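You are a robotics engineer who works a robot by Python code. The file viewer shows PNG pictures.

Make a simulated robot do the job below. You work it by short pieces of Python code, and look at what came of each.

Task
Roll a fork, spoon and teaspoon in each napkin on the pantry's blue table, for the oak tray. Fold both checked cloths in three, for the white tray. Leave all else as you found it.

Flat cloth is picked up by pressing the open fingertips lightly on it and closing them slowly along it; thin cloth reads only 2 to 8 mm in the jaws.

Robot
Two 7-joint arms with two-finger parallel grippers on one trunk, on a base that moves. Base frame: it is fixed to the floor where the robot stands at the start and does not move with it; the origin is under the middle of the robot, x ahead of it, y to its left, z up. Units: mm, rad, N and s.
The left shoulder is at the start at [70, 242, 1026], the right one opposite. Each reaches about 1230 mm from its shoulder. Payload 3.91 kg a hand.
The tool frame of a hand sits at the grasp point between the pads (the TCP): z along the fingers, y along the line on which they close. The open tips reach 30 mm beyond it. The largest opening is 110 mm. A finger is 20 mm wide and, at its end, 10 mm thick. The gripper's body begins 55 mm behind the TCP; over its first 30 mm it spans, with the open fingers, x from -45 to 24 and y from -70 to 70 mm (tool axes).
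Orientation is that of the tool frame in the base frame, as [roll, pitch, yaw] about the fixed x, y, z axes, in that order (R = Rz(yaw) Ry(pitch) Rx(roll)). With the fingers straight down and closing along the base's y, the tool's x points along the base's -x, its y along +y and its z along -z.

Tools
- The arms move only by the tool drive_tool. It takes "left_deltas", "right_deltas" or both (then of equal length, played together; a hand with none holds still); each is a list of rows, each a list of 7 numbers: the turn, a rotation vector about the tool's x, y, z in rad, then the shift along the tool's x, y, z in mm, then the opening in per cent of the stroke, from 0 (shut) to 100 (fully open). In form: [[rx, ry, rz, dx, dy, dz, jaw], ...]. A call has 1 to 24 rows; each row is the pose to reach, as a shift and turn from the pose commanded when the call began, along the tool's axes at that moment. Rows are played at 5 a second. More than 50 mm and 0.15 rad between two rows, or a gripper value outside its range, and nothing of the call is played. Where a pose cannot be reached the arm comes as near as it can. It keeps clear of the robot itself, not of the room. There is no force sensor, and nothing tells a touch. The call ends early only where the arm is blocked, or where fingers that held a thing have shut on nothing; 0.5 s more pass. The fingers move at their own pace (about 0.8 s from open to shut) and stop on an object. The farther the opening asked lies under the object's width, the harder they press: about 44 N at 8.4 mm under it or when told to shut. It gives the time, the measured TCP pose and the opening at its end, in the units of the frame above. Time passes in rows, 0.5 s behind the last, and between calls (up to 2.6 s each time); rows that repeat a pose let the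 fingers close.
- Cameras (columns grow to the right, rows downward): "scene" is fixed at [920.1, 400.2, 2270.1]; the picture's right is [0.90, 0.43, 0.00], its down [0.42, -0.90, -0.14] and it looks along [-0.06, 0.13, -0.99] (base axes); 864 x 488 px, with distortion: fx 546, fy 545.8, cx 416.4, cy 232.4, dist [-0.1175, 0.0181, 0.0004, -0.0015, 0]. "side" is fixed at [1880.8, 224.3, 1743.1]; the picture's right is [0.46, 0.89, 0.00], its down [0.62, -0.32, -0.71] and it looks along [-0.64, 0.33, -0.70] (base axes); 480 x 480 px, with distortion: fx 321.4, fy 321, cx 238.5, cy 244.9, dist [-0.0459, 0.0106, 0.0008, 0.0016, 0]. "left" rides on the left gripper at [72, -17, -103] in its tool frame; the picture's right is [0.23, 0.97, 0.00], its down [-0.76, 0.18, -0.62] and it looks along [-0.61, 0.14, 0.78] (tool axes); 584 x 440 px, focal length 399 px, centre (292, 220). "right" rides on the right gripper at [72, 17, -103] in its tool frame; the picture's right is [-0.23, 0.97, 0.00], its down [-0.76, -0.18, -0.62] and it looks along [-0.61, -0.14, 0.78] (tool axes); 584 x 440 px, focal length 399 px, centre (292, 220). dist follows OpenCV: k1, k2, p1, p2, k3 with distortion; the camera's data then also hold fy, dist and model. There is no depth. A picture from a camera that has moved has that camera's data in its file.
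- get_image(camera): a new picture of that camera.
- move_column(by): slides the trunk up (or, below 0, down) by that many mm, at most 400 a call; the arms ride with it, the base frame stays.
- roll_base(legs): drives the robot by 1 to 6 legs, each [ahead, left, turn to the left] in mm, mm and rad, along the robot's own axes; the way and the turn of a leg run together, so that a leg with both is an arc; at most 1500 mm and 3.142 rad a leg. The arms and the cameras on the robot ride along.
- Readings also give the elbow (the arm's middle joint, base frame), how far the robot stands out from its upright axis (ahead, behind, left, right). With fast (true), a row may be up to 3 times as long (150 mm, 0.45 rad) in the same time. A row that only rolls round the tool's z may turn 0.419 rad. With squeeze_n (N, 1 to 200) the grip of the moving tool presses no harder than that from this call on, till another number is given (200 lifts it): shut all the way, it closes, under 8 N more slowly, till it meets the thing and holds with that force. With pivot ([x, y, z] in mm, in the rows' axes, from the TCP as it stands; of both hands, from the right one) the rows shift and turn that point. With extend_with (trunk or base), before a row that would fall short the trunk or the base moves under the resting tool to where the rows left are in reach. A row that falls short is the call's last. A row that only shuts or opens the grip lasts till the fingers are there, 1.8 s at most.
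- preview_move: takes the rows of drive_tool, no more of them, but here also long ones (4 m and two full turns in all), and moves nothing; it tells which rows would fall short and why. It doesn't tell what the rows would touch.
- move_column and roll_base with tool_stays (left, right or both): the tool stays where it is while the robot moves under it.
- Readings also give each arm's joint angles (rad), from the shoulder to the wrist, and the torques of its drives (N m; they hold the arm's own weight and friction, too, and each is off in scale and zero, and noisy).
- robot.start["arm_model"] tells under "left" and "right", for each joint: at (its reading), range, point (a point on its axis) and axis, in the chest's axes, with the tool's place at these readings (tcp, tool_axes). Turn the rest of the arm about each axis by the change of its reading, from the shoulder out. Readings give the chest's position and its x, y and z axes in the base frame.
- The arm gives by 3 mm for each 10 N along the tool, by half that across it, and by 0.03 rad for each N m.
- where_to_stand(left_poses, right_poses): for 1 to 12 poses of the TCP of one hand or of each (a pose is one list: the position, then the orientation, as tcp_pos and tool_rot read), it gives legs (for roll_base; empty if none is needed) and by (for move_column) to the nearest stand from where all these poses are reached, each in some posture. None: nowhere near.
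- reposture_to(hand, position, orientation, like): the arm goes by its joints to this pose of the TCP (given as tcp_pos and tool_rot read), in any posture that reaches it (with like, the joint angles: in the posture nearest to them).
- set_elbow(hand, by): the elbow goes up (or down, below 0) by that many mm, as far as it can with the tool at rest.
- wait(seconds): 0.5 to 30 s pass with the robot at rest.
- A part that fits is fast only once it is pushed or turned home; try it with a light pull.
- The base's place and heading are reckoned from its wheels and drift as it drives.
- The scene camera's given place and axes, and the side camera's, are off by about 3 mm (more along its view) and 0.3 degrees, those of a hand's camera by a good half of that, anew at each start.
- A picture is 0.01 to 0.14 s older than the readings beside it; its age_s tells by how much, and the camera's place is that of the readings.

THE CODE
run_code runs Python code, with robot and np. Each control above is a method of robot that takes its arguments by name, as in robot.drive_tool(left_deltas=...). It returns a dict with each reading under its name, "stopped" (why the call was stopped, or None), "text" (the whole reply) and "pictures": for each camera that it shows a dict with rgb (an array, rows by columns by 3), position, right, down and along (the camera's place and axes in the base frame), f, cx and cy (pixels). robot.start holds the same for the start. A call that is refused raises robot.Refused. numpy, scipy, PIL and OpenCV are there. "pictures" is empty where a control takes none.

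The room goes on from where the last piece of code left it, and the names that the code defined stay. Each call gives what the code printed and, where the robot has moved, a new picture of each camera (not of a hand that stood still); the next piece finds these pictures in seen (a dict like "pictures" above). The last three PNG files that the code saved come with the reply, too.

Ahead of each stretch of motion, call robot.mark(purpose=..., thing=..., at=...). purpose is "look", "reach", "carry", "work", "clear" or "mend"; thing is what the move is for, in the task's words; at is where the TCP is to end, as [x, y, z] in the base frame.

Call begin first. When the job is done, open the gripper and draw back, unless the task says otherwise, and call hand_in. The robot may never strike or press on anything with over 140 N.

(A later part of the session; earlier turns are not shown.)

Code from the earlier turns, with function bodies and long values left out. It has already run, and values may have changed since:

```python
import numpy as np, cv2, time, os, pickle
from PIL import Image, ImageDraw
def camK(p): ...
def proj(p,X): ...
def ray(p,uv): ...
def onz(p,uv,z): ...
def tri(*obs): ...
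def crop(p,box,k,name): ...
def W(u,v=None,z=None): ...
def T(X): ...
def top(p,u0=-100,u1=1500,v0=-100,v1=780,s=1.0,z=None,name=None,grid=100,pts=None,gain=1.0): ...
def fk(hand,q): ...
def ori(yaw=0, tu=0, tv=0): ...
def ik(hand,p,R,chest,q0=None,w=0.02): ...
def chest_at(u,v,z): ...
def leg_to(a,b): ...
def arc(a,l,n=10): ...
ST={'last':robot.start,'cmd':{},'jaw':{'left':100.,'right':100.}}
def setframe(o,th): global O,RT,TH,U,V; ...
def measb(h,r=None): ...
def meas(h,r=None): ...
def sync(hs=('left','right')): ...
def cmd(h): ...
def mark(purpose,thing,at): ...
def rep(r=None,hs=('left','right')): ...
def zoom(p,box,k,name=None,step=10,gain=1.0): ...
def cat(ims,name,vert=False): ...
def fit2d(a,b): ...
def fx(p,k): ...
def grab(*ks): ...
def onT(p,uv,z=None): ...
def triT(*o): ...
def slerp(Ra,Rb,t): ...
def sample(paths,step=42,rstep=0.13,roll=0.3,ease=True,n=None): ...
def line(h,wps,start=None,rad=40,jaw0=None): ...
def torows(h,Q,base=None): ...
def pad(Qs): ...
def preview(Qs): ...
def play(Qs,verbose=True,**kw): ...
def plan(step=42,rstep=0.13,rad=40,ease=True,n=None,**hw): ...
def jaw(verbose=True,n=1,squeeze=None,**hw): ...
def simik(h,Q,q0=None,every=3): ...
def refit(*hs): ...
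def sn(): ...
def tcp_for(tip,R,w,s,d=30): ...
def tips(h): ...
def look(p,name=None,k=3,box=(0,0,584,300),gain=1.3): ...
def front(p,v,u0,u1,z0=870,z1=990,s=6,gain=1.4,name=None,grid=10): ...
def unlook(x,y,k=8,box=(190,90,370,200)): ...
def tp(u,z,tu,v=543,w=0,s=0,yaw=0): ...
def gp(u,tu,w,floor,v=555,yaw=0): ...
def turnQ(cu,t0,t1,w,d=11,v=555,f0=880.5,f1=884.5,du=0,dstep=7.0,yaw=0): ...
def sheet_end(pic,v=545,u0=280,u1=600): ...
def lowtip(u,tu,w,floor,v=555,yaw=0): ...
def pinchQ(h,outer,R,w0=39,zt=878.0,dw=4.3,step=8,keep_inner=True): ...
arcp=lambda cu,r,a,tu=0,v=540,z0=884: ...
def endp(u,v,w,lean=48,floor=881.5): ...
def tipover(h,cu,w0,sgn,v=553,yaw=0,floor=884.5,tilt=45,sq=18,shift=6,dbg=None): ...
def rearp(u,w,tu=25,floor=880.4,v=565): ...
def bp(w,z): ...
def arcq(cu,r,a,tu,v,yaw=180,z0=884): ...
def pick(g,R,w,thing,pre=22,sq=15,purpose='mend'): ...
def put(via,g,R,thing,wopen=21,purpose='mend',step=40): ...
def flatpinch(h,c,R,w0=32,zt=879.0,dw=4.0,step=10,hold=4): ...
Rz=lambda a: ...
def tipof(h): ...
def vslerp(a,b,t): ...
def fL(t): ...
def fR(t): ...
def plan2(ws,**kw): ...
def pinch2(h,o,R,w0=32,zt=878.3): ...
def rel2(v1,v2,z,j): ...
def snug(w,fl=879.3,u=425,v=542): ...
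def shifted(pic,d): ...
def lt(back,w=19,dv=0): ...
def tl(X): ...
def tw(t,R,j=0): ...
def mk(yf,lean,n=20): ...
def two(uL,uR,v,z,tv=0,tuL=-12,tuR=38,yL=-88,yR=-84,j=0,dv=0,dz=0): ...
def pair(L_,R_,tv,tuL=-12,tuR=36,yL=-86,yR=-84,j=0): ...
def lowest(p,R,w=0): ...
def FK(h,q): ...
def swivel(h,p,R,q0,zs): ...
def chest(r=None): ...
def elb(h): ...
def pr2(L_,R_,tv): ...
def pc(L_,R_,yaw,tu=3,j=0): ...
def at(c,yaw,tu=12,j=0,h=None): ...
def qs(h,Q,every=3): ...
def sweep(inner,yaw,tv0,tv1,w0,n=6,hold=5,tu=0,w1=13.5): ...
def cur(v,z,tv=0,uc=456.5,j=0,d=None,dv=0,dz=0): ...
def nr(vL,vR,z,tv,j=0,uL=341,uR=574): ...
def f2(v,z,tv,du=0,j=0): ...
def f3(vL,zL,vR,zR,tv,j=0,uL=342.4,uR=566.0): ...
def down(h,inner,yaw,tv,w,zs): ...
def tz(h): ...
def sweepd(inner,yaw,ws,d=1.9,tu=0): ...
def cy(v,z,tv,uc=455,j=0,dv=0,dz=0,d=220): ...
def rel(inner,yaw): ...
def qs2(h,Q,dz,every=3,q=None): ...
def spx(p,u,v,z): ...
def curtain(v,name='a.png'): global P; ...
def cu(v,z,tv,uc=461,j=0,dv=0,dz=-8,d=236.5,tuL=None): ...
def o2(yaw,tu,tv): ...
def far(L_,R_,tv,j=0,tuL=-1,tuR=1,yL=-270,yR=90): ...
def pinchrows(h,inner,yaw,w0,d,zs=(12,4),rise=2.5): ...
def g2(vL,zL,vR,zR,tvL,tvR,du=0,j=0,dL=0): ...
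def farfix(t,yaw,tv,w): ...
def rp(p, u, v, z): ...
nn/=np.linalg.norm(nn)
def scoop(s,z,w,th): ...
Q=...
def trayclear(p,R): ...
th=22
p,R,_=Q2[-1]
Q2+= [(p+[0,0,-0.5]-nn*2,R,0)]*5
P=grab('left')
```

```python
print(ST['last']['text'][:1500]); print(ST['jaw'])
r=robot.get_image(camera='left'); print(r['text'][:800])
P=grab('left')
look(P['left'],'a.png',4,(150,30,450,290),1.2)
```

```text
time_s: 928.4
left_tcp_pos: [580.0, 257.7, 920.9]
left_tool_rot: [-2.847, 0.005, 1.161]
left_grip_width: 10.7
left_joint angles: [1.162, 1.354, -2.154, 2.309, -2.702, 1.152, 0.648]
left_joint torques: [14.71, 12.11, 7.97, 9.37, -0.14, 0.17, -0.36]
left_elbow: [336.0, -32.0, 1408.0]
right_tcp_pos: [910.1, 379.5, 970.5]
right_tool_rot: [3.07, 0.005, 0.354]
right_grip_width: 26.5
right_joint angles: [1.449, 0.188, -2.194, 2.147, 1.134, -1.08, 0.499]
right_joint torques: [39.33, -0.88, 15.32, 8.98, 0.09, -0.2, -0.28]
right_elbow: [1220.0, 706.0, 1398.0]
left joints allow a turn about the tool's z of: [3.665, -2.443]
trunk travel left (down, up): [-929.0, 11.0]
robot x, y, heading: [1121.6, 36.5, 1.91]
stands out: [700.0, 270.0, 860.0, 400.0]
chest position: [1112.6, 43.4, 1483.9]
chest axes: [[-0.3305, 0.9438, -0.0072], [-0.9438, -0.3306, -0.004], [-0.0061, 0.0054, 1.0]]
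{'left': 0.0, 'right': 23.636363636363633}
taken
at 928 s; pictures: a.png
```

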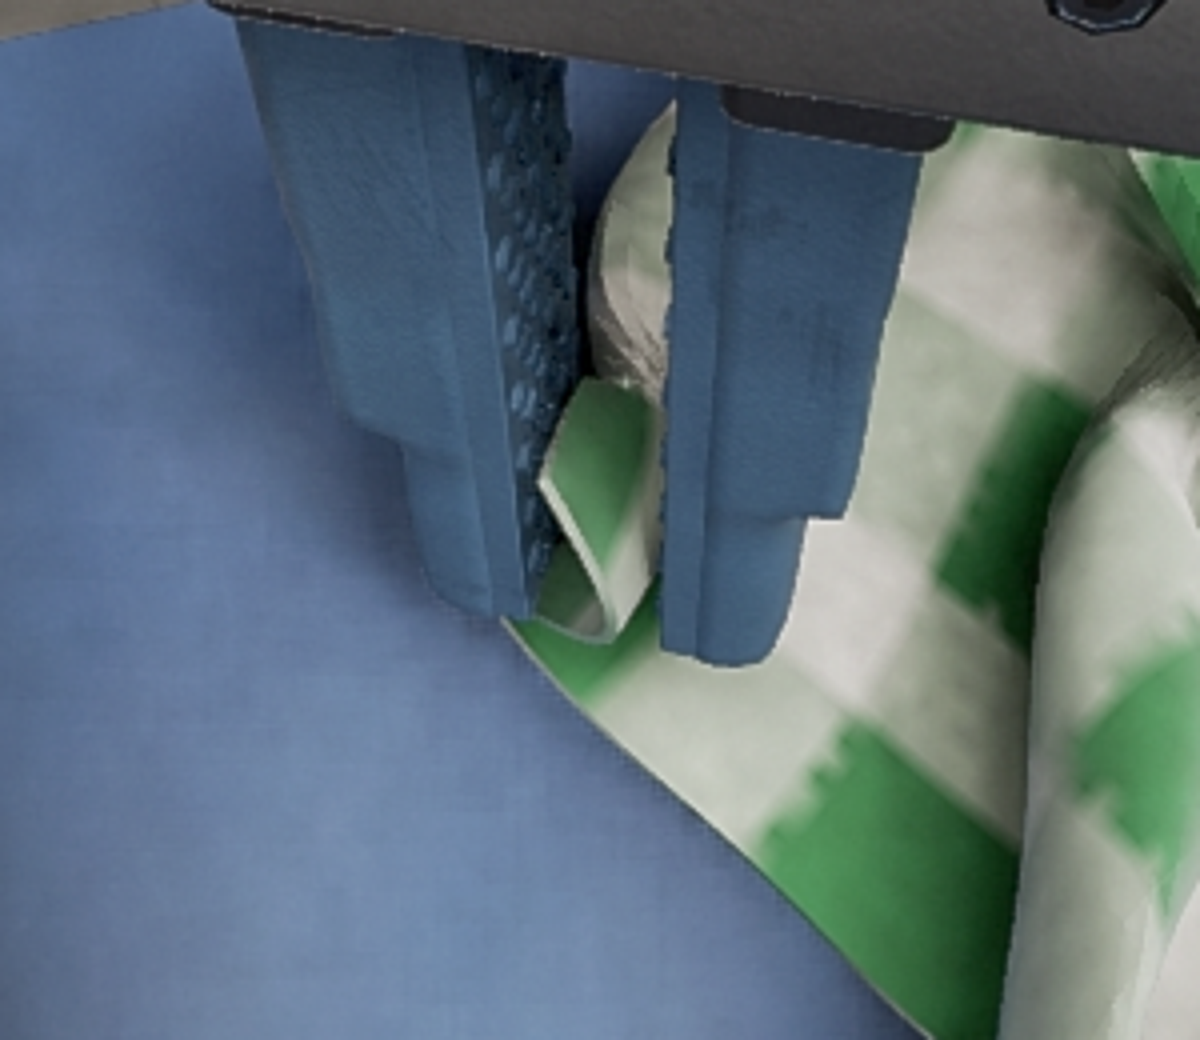

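```python
p,R=cmd('left')
tip=tipof('left')
Qs=plan(step=12,left=[(tcp_for(tip+[0,0,32],ori(-225,0,0),0,0),ori(-225,0,0),0)])
print(len(Qs['left']))
mark('carry','green checked cloth',(228,72,952))
play(Qs,squeeze_n=16)
P=grab('left')
look(P['left'],'a.png',4,(150,30,450,290),1.2)
```

```text
4
t 929.8 stopped None chest [ 651.41 -314.68 1483.9 ]
  left [221.12  78.52 954.3 ] grip 10.7 off [-0.19  0.47  0.83] 0.003 q [ 1.26  1.46 -2.1   2.28 -2.23  1.    0.28] elb [-116. -155. 1438.]
at 930 s; pictures: scene, left, side, a.png
```

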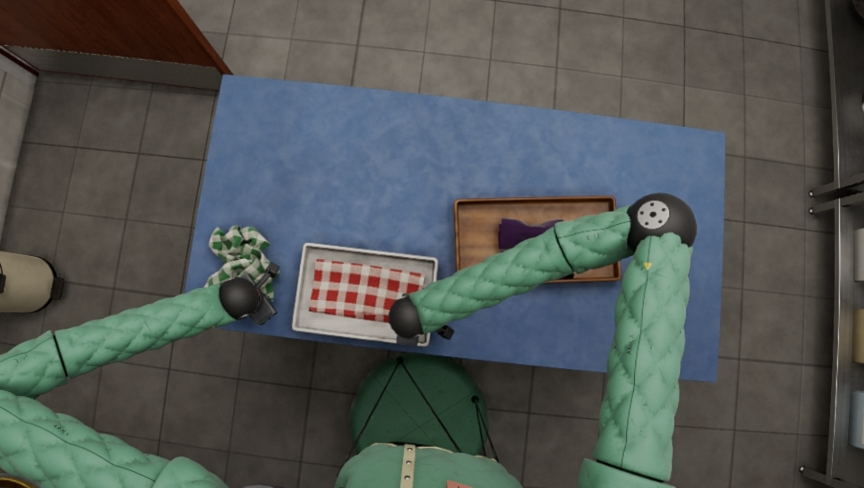

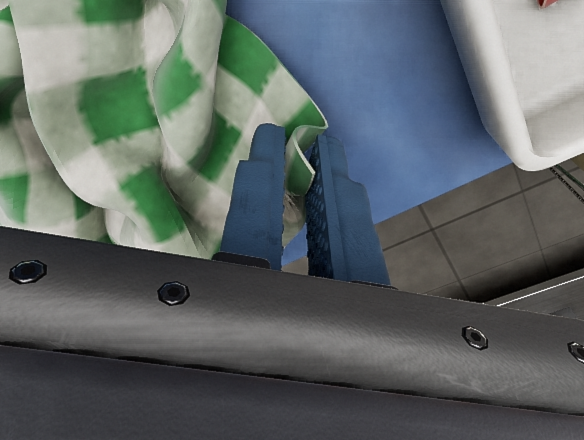

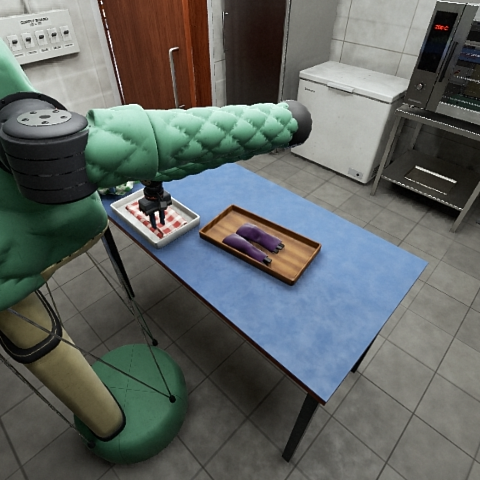

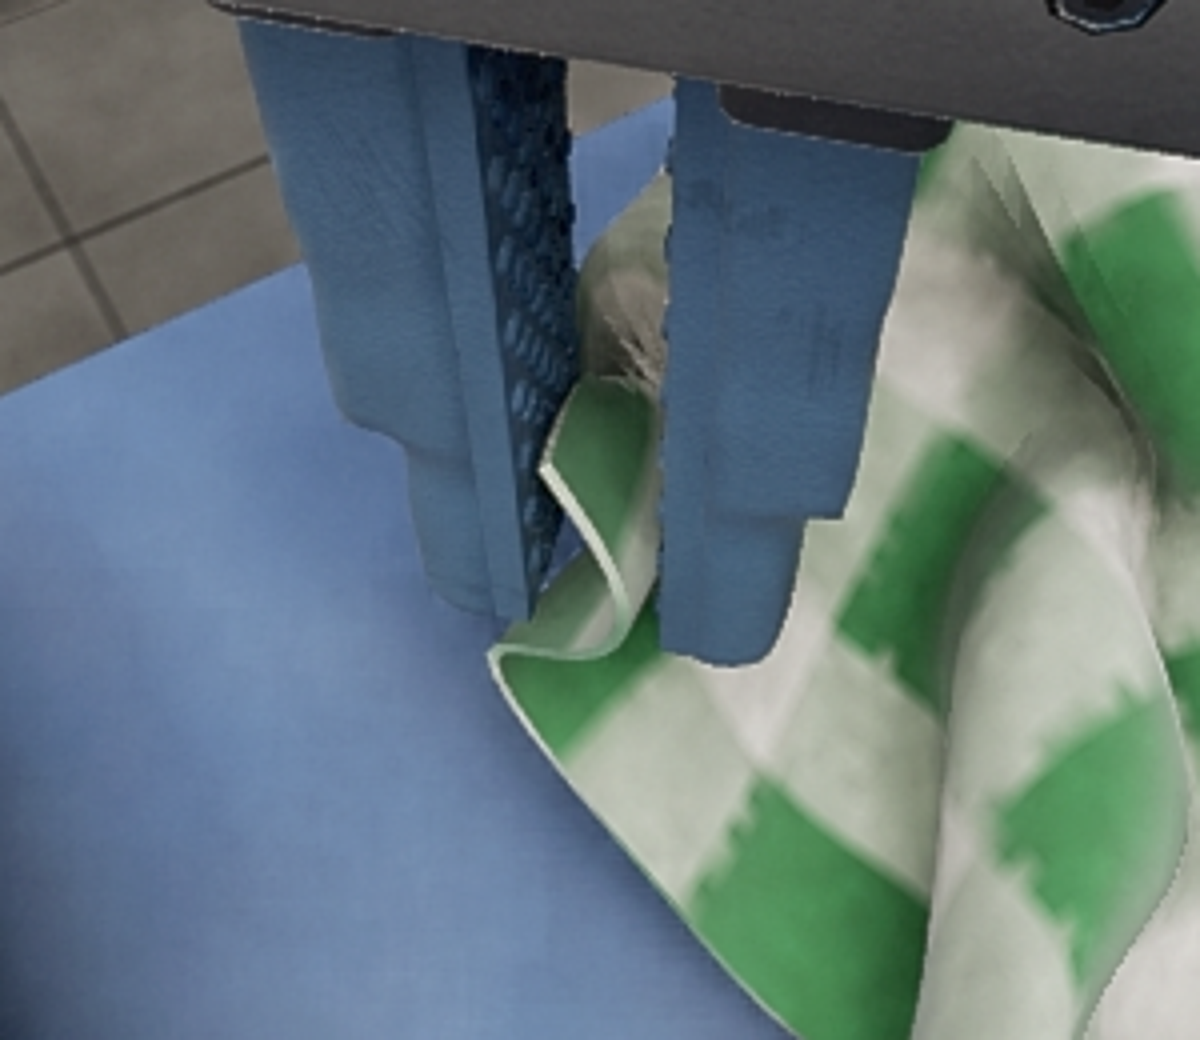

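```python
tip=tipof('left')
Qs=plan(step=10,left=[(tcp_for(tip+[-8,4,40],ori(-225,0,0),0,0),ori(-225,0,0),0)])
print(len(Qs['left']))
play(Qs,squeeze_n=45)
P=grab('left')
look(P['left'],'a.png',4,(150,30,450,290),1.2)
```

```text
6
t 931.2 stopped None chest [ 651.32 -315.19 1483.9 ]
  left [213.    82.19 993.9 ] grip 2.6 off [-0.32  0.15  0.43] 0.004 q [ 1.3   1.52 -2.05  2.33 -2.16  1.06  0.2 ] elb [-121. -185. 1452.]
at 932 s; pictures: scene, left, side, a.png
```

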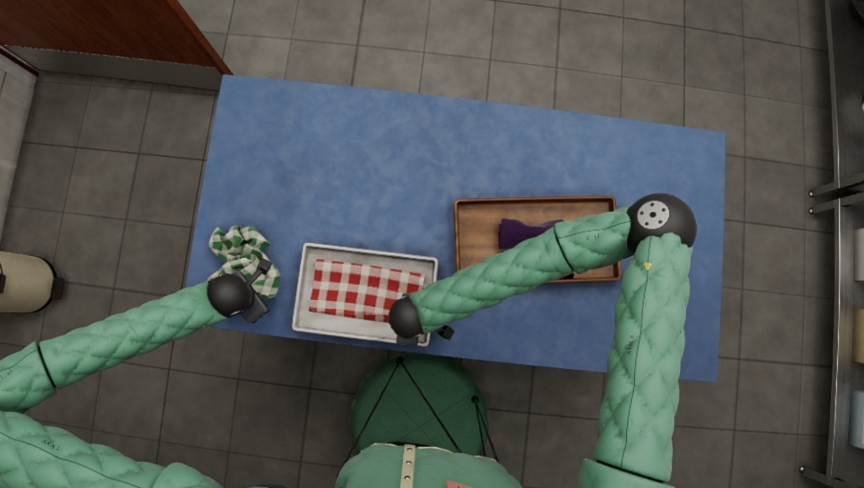

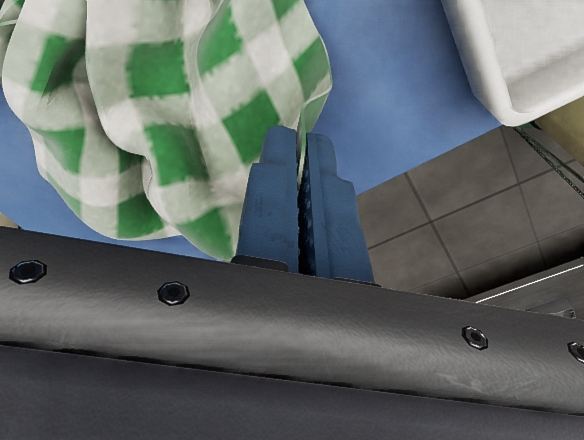

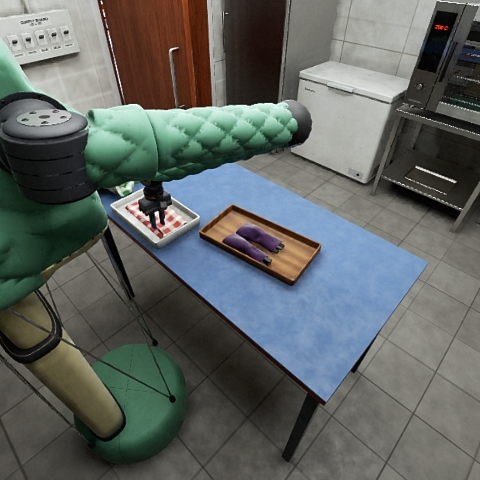

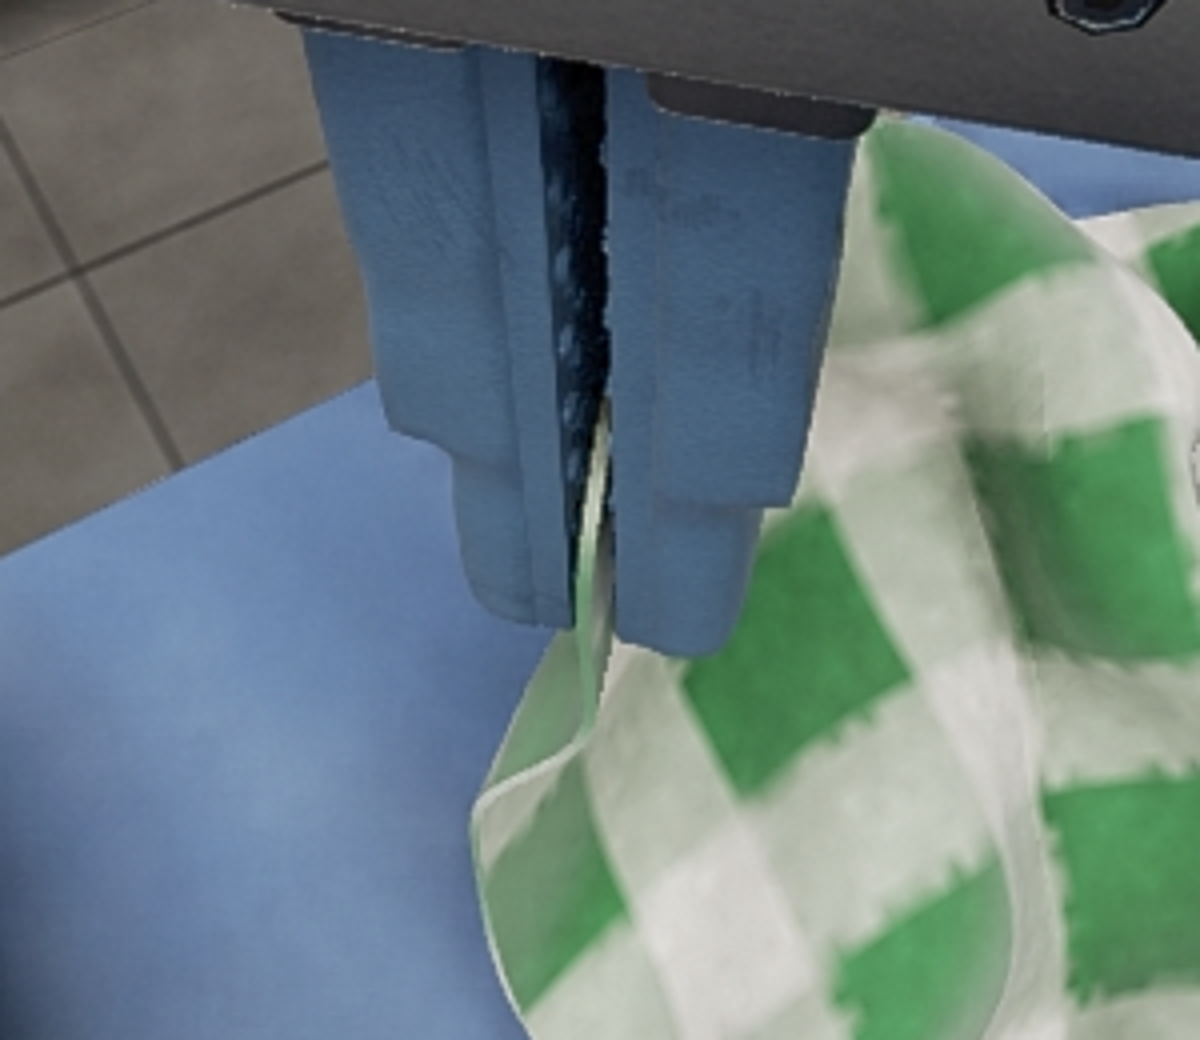

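```python
wp=[(np.array([175,120,1150.]),ori(-205,0,0),0),(np.array([170,210,1340.]),ori(-170,0,0),0),(np.array([260,380,1450.]),ori(-130,0,0),0),(np.array([500,450,1470.]),ori(-90,0,0),0)]
Qs=plan(left=wp)
print(len(Qs['left']))
path=[cu(312,1305,2),cu(212,1218,3),cu(163,1128,8),cu(58,997,22),cu(2,982,38),cu(95,965,26),cu(165,897,25)]
def cu2(v,z,tv,uc=461,j=0,dv=0,dz=0,d=236.5,tuL=0,tuR=1): return far((uc-d/2,v,z),(uc+d/2,v+dv,z+dz),tv,j=j,yL=-90,yR=90,tuL=tuL,tuR=tuR)
path=[cu2(312,1305,2),cu2(212,1218,3),cu2(163,1128,8),cu2(58,997,22),cu2(2,982,38),cu2(95,965,26),cu2(165,897,25)]
Qall=plan(left=wp+[p[0] for p in path])
qs('left',Qall['left'],3)
```

```text
22
left 0 [209.  87. 983.] [ 1.29  1.53 -2.01  2.32 -2.11  1.08  0.21] 0.0 0.0 [-124. -190. 1455.]
left 3 [ 180.  116. 1100.] [ 1.39  1.65 -1.81  2.37 -1.87  1.27  0.3 ] 0.0 0.0 [-128. -246. 1477.]
left 6 [ 173.  164. 1213.] [ 1.51  1.63 -1.63  2.33 -1.65  1.48  0.58] 0.0 0.0 [-128. -233. 1482.]
left 9 [ 179.  225. 1318.] [ 1.62  1.52 -1.51  2.22 -1.5   1.66  0.95] 0.0 0.0 [-123. -172. 1490.]
left 12 [ 227.  317. 1379.] [ 1.72  1.3  -1.51  2.05 -1.44  1.73  1.39] 0.0 0.0 [ -93.  -59. 1514.]
left 15 [ 301.  392. 1423.] [ 1.83  1.09 -1.6   1.89 -1.39  1.73  1.83] 0.0 0.0 [ -42.   37. 1558.]
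left 18 [ 419.  426. 1433.] [ 1.9   0.88 -1.69  1.83 -1.33  1.65  2.31] 0.0 0.0 [  30.  116. 1603.]
left 21 [ 461.  416. 1407.] [ 1.94  0.82 -1.78  1.86 -1.31  1.57  2.6 ] 0.0 0.0 [  51.  131. 1620.]
left 24 [ 383.  347. 1339.] [ 1.93  1.02 -1.86  2.05 -1.37  1.52  2.59] 0.0 0.0 [ -22.   59. 1584.]
left 27 [ 343.  264. 1263.] [ 1.86  1.18 -1.91  2.23 -1.49  1.47  2.61] 0.0 0.0 [ -68.   -6. 1540.]
left 30 [ 343.  185. 1168.] [ 1.7   1.25 -1.96  2.35 -1.63  1.4   2.69] 0.0 0.0 [ -83.  -32. 1498.]
left 33 [ 343.  113. 1065.] [ 1.49  1.24 -1.99  2.35 -1.71  1.34  2.71] 0.0 0.0 [ -82.  -32. 1452.]
left 36 [343.  34. 990.] [ 1.28  1.2  -2.    2.29 -1.66  1.34  2.67] 0.0 0.0 [ -74.  -25. 1406.]
left 39 [343.  85. 963.] [ 1.23  1.15 -1.93  2.18 -1.66  1.34  2.62] 0.0 0.0 [ -60.   -4. 1387.]
left 42 [343. 165. 897.] [ 1.16  1.04 -1.87  1.96 -1.67  1.3   2.52] 0.0 0.0 [ -27.   37. 1351.]
at 932 s; pictures: none, as the robot has not moved
```

```python
mark('carry','green checked cloth',(500,450,1470))
play(Qs,squeeze_n=20)
P=grab('scene','side','left','right')
cat([look(P['left'],None,2,(0,0,584,300),1.1),Image.fromarray(P['side']['rgb']).crop((100,0,330,250)).resize((690,750),Image.LANCZOS)],'a.png')
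```

```text
t 937.0 stopped None chest [ 654.89 -310.22 1482.7 ]
  left [ 502.92  450.94 1469.4 ] grip 2.1 off [ 2.92  0.94 -0.6 ] 0.003 q [ 1.88  0.74 -1.63  1.77 -1.33  1.67  2.63] elb [  90.  163. 1610.]
at 939 s; pictures: scene, left, side, a.png
```

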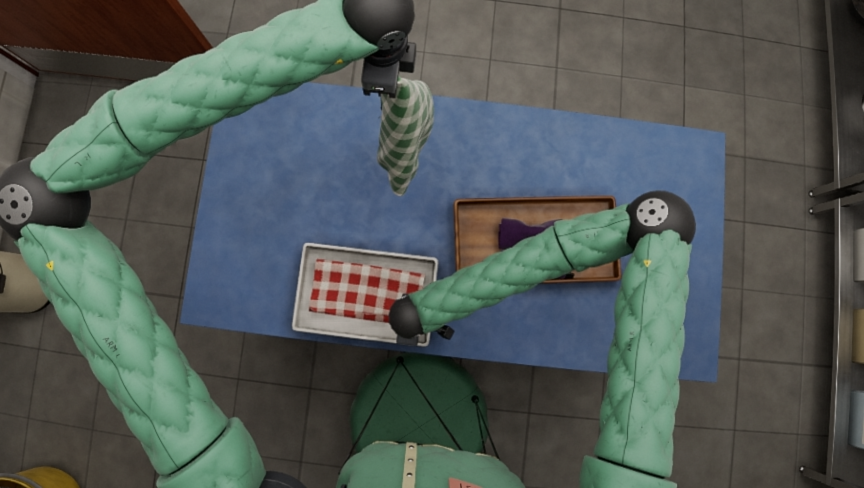

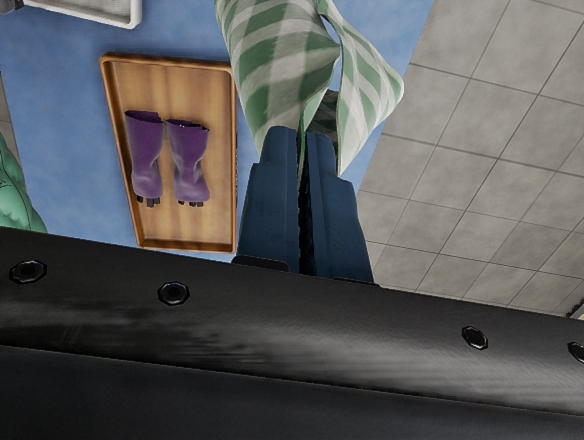

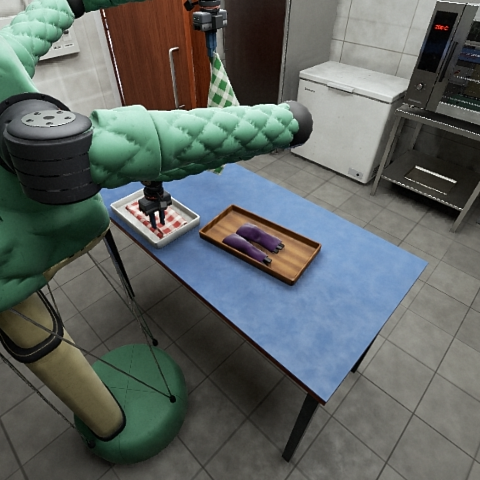

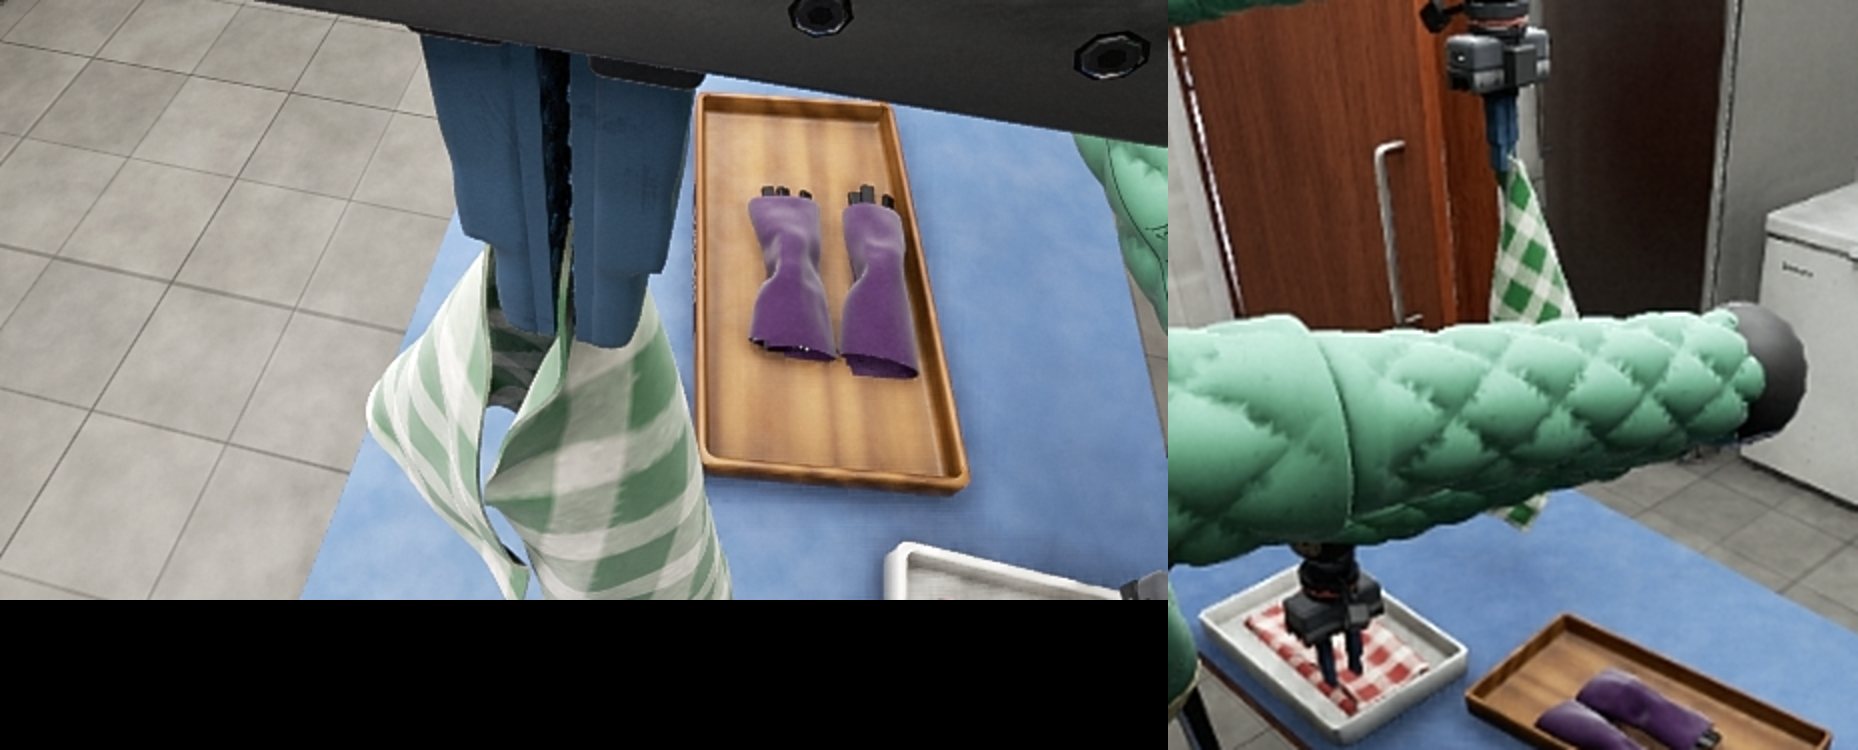

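```python
P=grab('scene','side','left'); H1=P
a=Image.fromarray(P['scene']['rgb']).crop((350,50,460,205)).resize((770,1085),Image.LANCZOS)
b=look(P['left'],None,5,(195,0,425,200),1.1)
cat([a,b],'a.png')
```

```text
at 942 s; pictures: a.png
```

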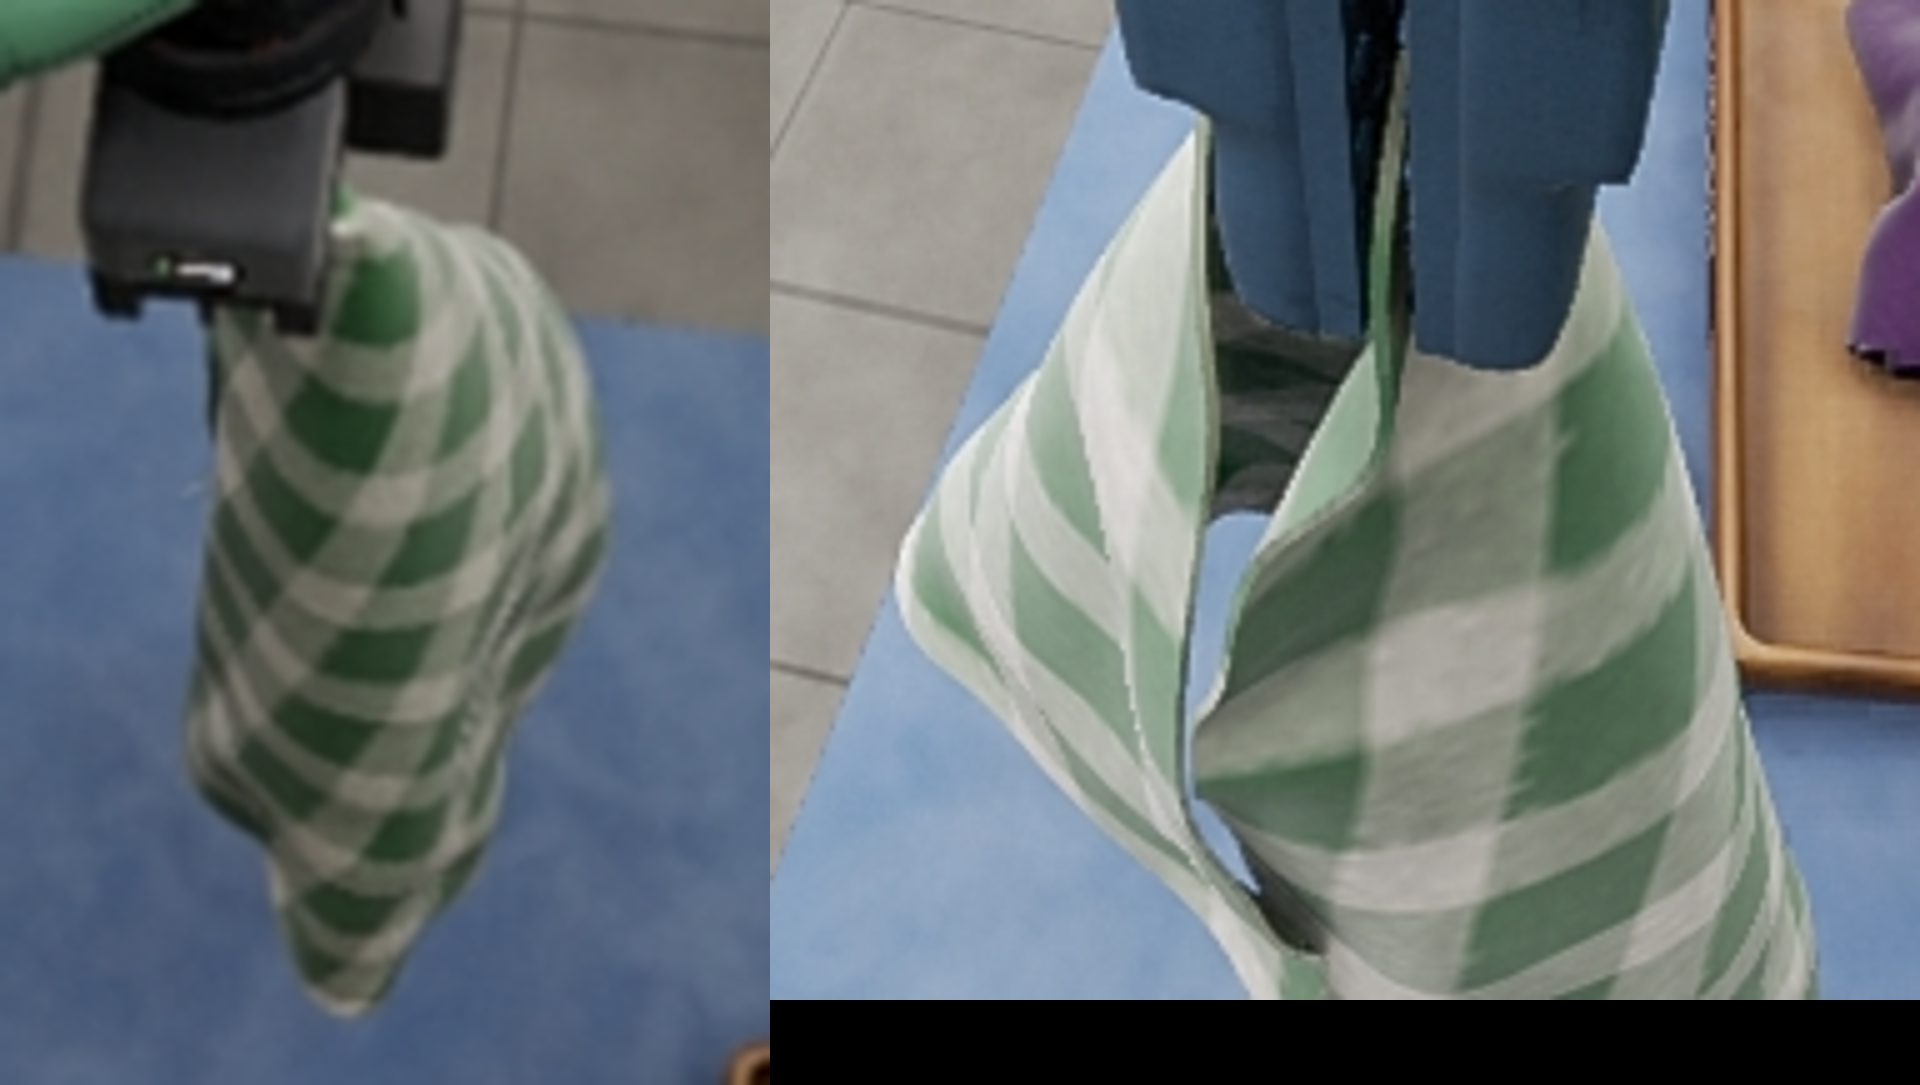

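View /workdir/runs/start0/a.png

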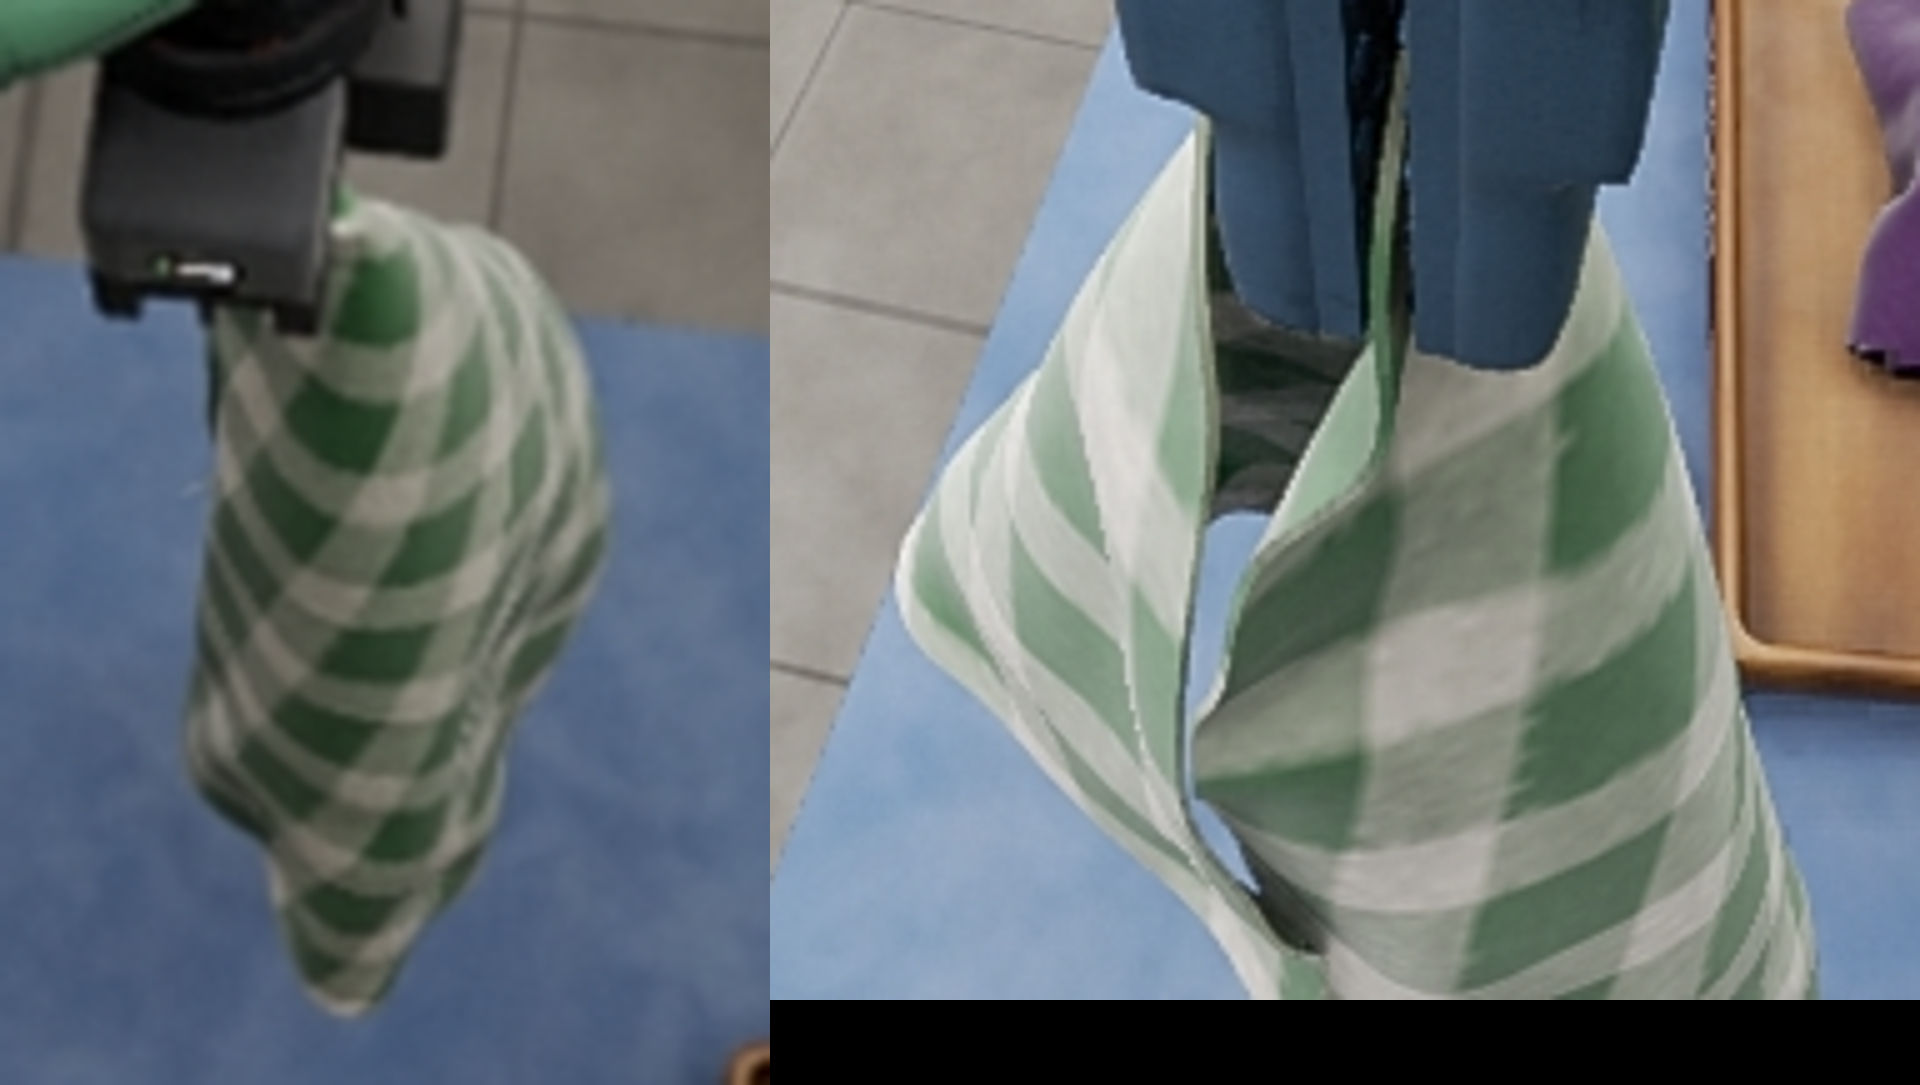

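```python
def hor(az,dn=10):  # fingers point to azimuth az (deg, from +u), dn degrees down, camera below
    return Rz(az-90)@ori(0,0,-(90-dn))
print(hor(180).round(2))
pL=cmd('left')[0]
wl=[(pL,ori(-90-y,0,0),0) for y in (75,150,225)]
wr=[(np.array([680,150,1060.]),hor(170,55),22),(np.array([770,400,1165.]),hor(175,10),19)]
Qs=plan(rstep=0.14,left=wl,right=wr)
print(len(Qs['left']),len(Qs['right']))
qs('left',Qs['left'],5); qs('right',Qs['right'],3)
```

```text
[[ 0.17 -0.   -0.98]
 [-0.   -1.    0.  ]
 [-0.98  0.   -0.17]]
30 30
left 0 [ 500.  450. 1440.] [ 1.89  0.74 -1.66  1.76 -1.32  1.65  2.55] 0.0 0.0 [  89.  169. 1612.]
left 5 [ 500.  450. 1440.] [ 1.93  0.74 -1.71  1.76 -1.29  1.62  1.86] 0.0 0.0 [  90.  165. 1627.]
left 10 [ 500.  450. 1440.] [ 1.95  0.73 -1.74  1.76 -1.28  1.6   1.18] 0.0 0.0 [  91.  163. 1634.]
left 15 [ 500.  450. 1440.] [ 1.96  0.73 -1.75  1.76 -1.28  1.59  0.5 ] 0.0 0.0 [  91.  162. 1638.]
left 20 [ 500.  450. 1440.] [ 1.96  0.73 -1.76  1.76 -1.27  1.59 -0.18] 0.0 0.0 [  92.  161. 1640.]
left 25 [ 500.  450. 1440.] [ 1.97  0.73 -1.77  1.76 -1.27  1.59 -0.86] 0.0 0.0 [  92.  161. 1641.]
left 29 [ 500.  450. 1440.] [ 1.97  0.73 -1.77  1.76 -1.27  1.58 -1.33] 0.0 0.0 [  92.  160. 1643.]
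right 0 [583.  72. 944.] [ 1.43  0.21 -2.17  2.15  1.12 -1.1   0.48] 0.0 0.0 [ 997.  271. 1383.]
right 3 [600.  89. 963.] [ 1.37  0.36 -2.09  2.21  1.02 -1.09  0.45] 0.0 0.0 [1074.  247. 1361.]
right 6 [617. 106. 982.] [ 1.32  0.5  -2.01  2.26  0.94 -1.04  0.4 ] 0.0 0.0 [1141.  214. 1345.]
right 9 [ 634.  124. 1002.] [ 1.28  0.62 -1.94  2.29  0.89 -0.96  0.35] 0.0 0.0 [1199.  176. 1335.]
right 12 [ 651.  142. 1021.] [ 1.23  0.73 -1.88  2.31  0.86 -0.86  0.31] 0.0 0.0 [1246.  137. 1330.]
right 15 [ 667.  171. 1043.] [ 1.22  0.83 -1.83  2.3   0.9  -0.71  0.21] 0.0 0.0 [1285.  103. 1336.]
right 18 [ 683.  222. 1069.] [ 1.26  0.9  -1.82  2.23  1.14 -0.49 -0.05] 0.0 0.0 [1309.   84. 1360.]
right 21 [ 699.  274. 1094.] [ 1.23  0.94 -1.74  2.13  1.62 -0.37 -0.55] 0.0 0.0 [1323.   65. 1358.]
right 24 [ 715.  325. 1120.] [ 1.01  0.95 -1.44  2.01  2.05 -0.46 -1.03] 0.0 0.0 [1326.   34. 1302.]
right 27 [ 732.  377. 1147.] [ 0.84  0.9  -1.17  1.89  2.29 -0.61 -1.29] 0.0 0.0 [1309.   18. 1248.]
right 29 [ 741.  403. 1160.] [ 0.76  0.85 -1.04  1.82  2.35 -0.7  -1.36] 0.0 0.0 [1293.   14. 1218.]
at 942 s; pictures: none, as the robot has not moved
```

```python
mark('reach','green checked cloth (second corner)',(770,400,1165))
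play(Qs)
P=grab('scene','side','left','right'); H2=P
a=Image.fromarray(P['scene']['rgb']).crop((350,50,460,205)).resize((660,930),Image.LANCZOS)
b=look(P['right'],None,3,(100,0,484,310),1.1)
cat([a,b],'a.png')
```

```text
t 950.3 stopped None chest [ 658.38 -310.03 1490.3 ]
  left [ 501.28  450.27 1469.9 ] grip 2.1 off [ 1.28  0.27 -0.1 ] 0.004 q [ 1.71  0.74 -1.41  1.78 -1.43  1.79 -1.27] elb [  87.  176. 1554.]
  right [ 770.55  399.5  1164.4 ] grip 20.3 off [ 0.55 -0.5  -0.6 ] 0.006 q [ 1.63  0.82 -2.23  1.83  0.56  0.6   0.7 ] elb [1284.  124. 1493.]
at 953 s; pictures: scene, right, left, side, a.png
```

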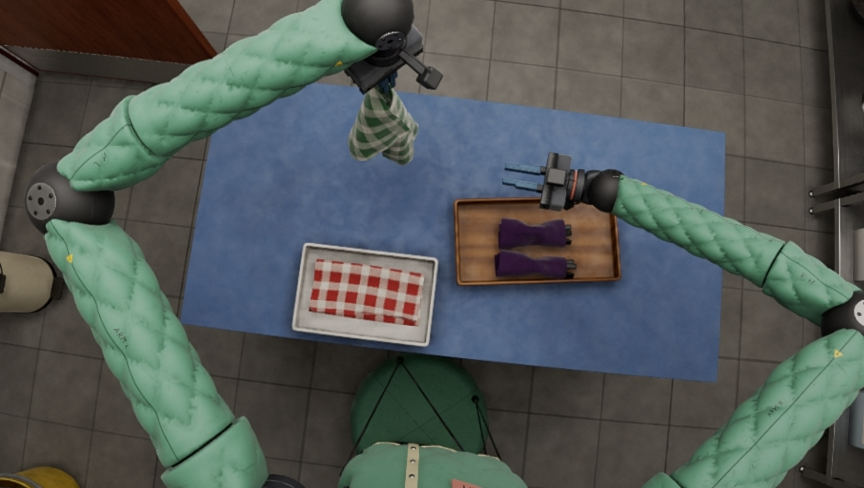

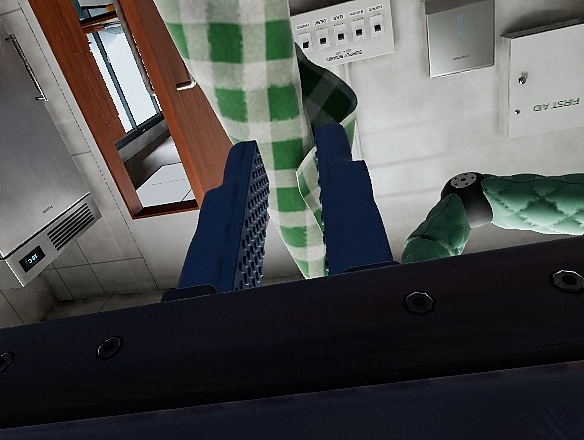

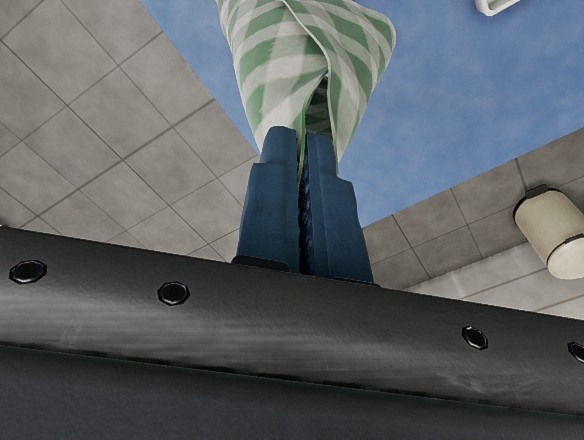

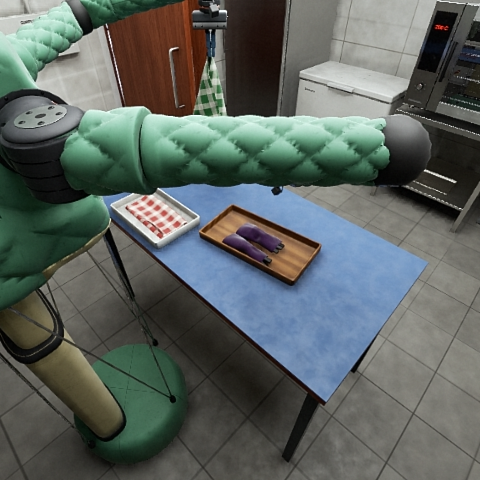

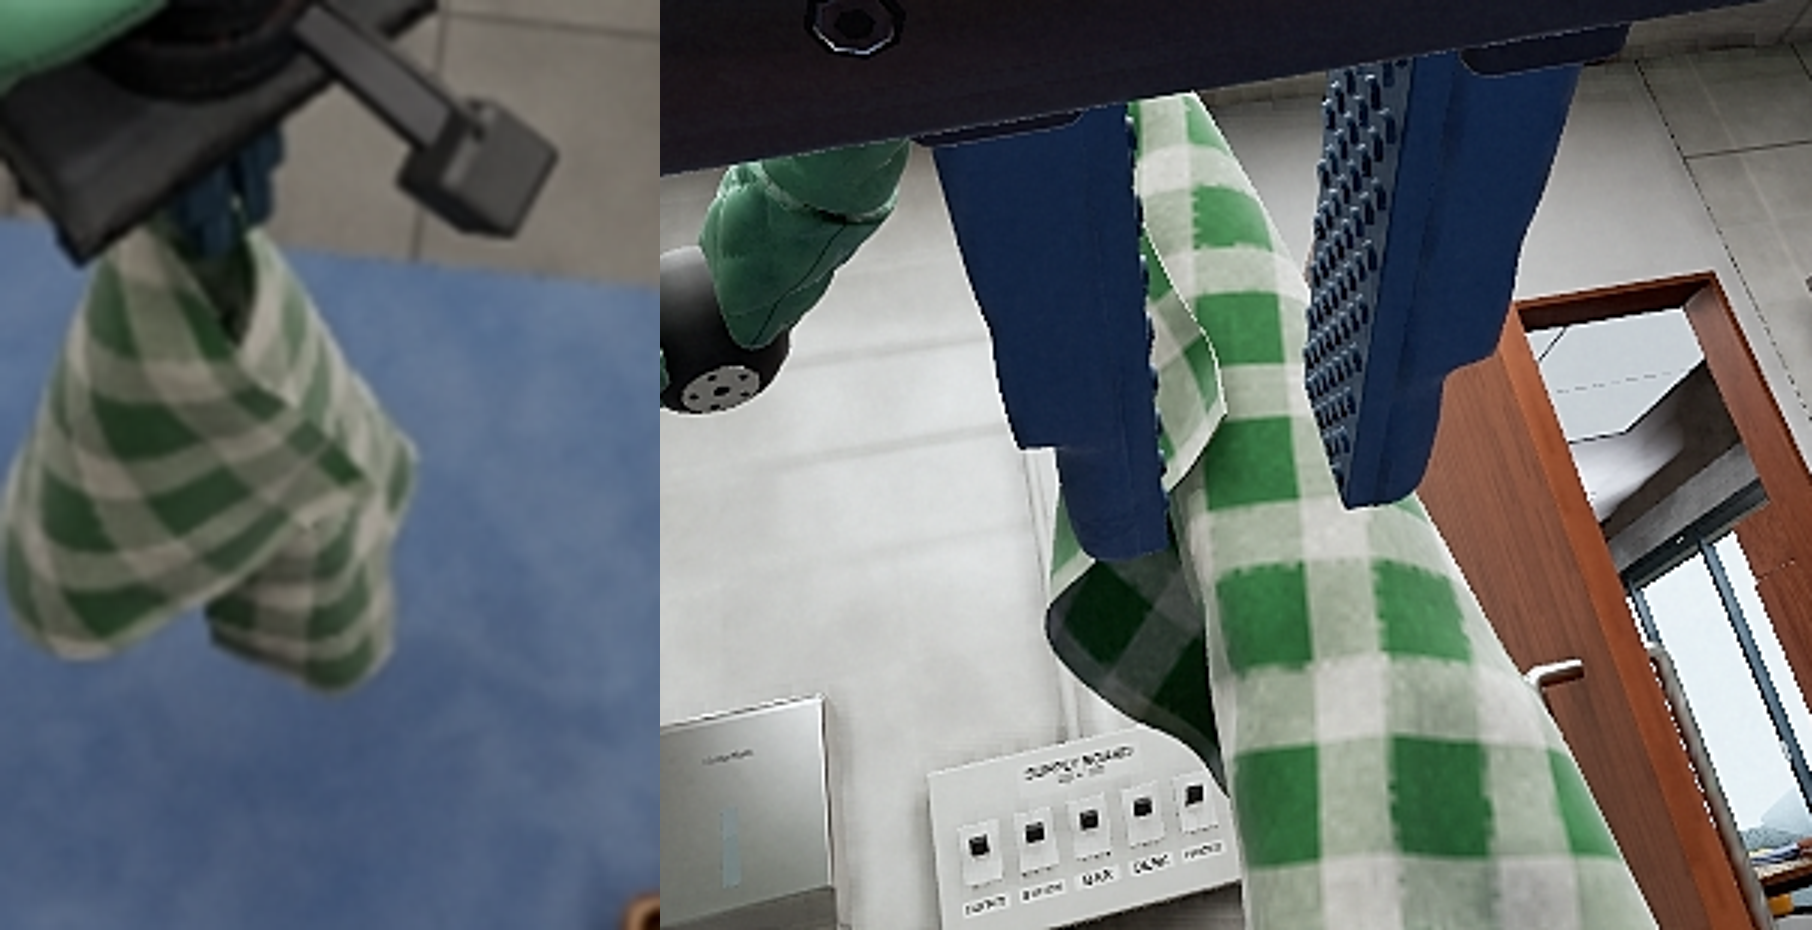

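```python
P=grab('scene','side','left','right'); H2=P
def crop(p,box,k,gain=1.2,grid=10):
    I=Image.fromarray(np.clip(p['rgb']*gain,0,255).astype(np.uint8)).crop(box).resize(((box[2]-box[0])*k,(box[3]-box[1])*k),Image.LANCZOS)
    from PIL import ImageDraw
    D=ImageDraw.Draw(I)
    for x in range(-(-box[0]//grid)*grid,box[2],grid):
        D.line([((x-box[0]+.5)*k,0),((x-box[0]+.5)*k,8)],fill=(255,255,0)); D.text(((x-box[0])*k-8,10),str(x),fill=(255,255,0))
    for y in range(-(-box[1]//grid)*grid,box[3],grid):
        D.line([(0,(y-box[1]+.5)*k),(8,(y-box[1]+.5)*k)],fill=(255,255,0)); D.text((10,(y-box[1])*k-3),str(y),fill=(255,255,0))
    return I
cat([crop(P['scene'],(345,80,425,170),9,1.3),crop(P['right'],(260,40,370,290),4,1.2,20),crop(P['side'],(185,40,235,125),10,1.3)],'a.png')
crop(P['left'],(200,0,420,180),6,1.1,20).save('b.png')
```

```text
at 954 s; pictures: a.png, b.png
```

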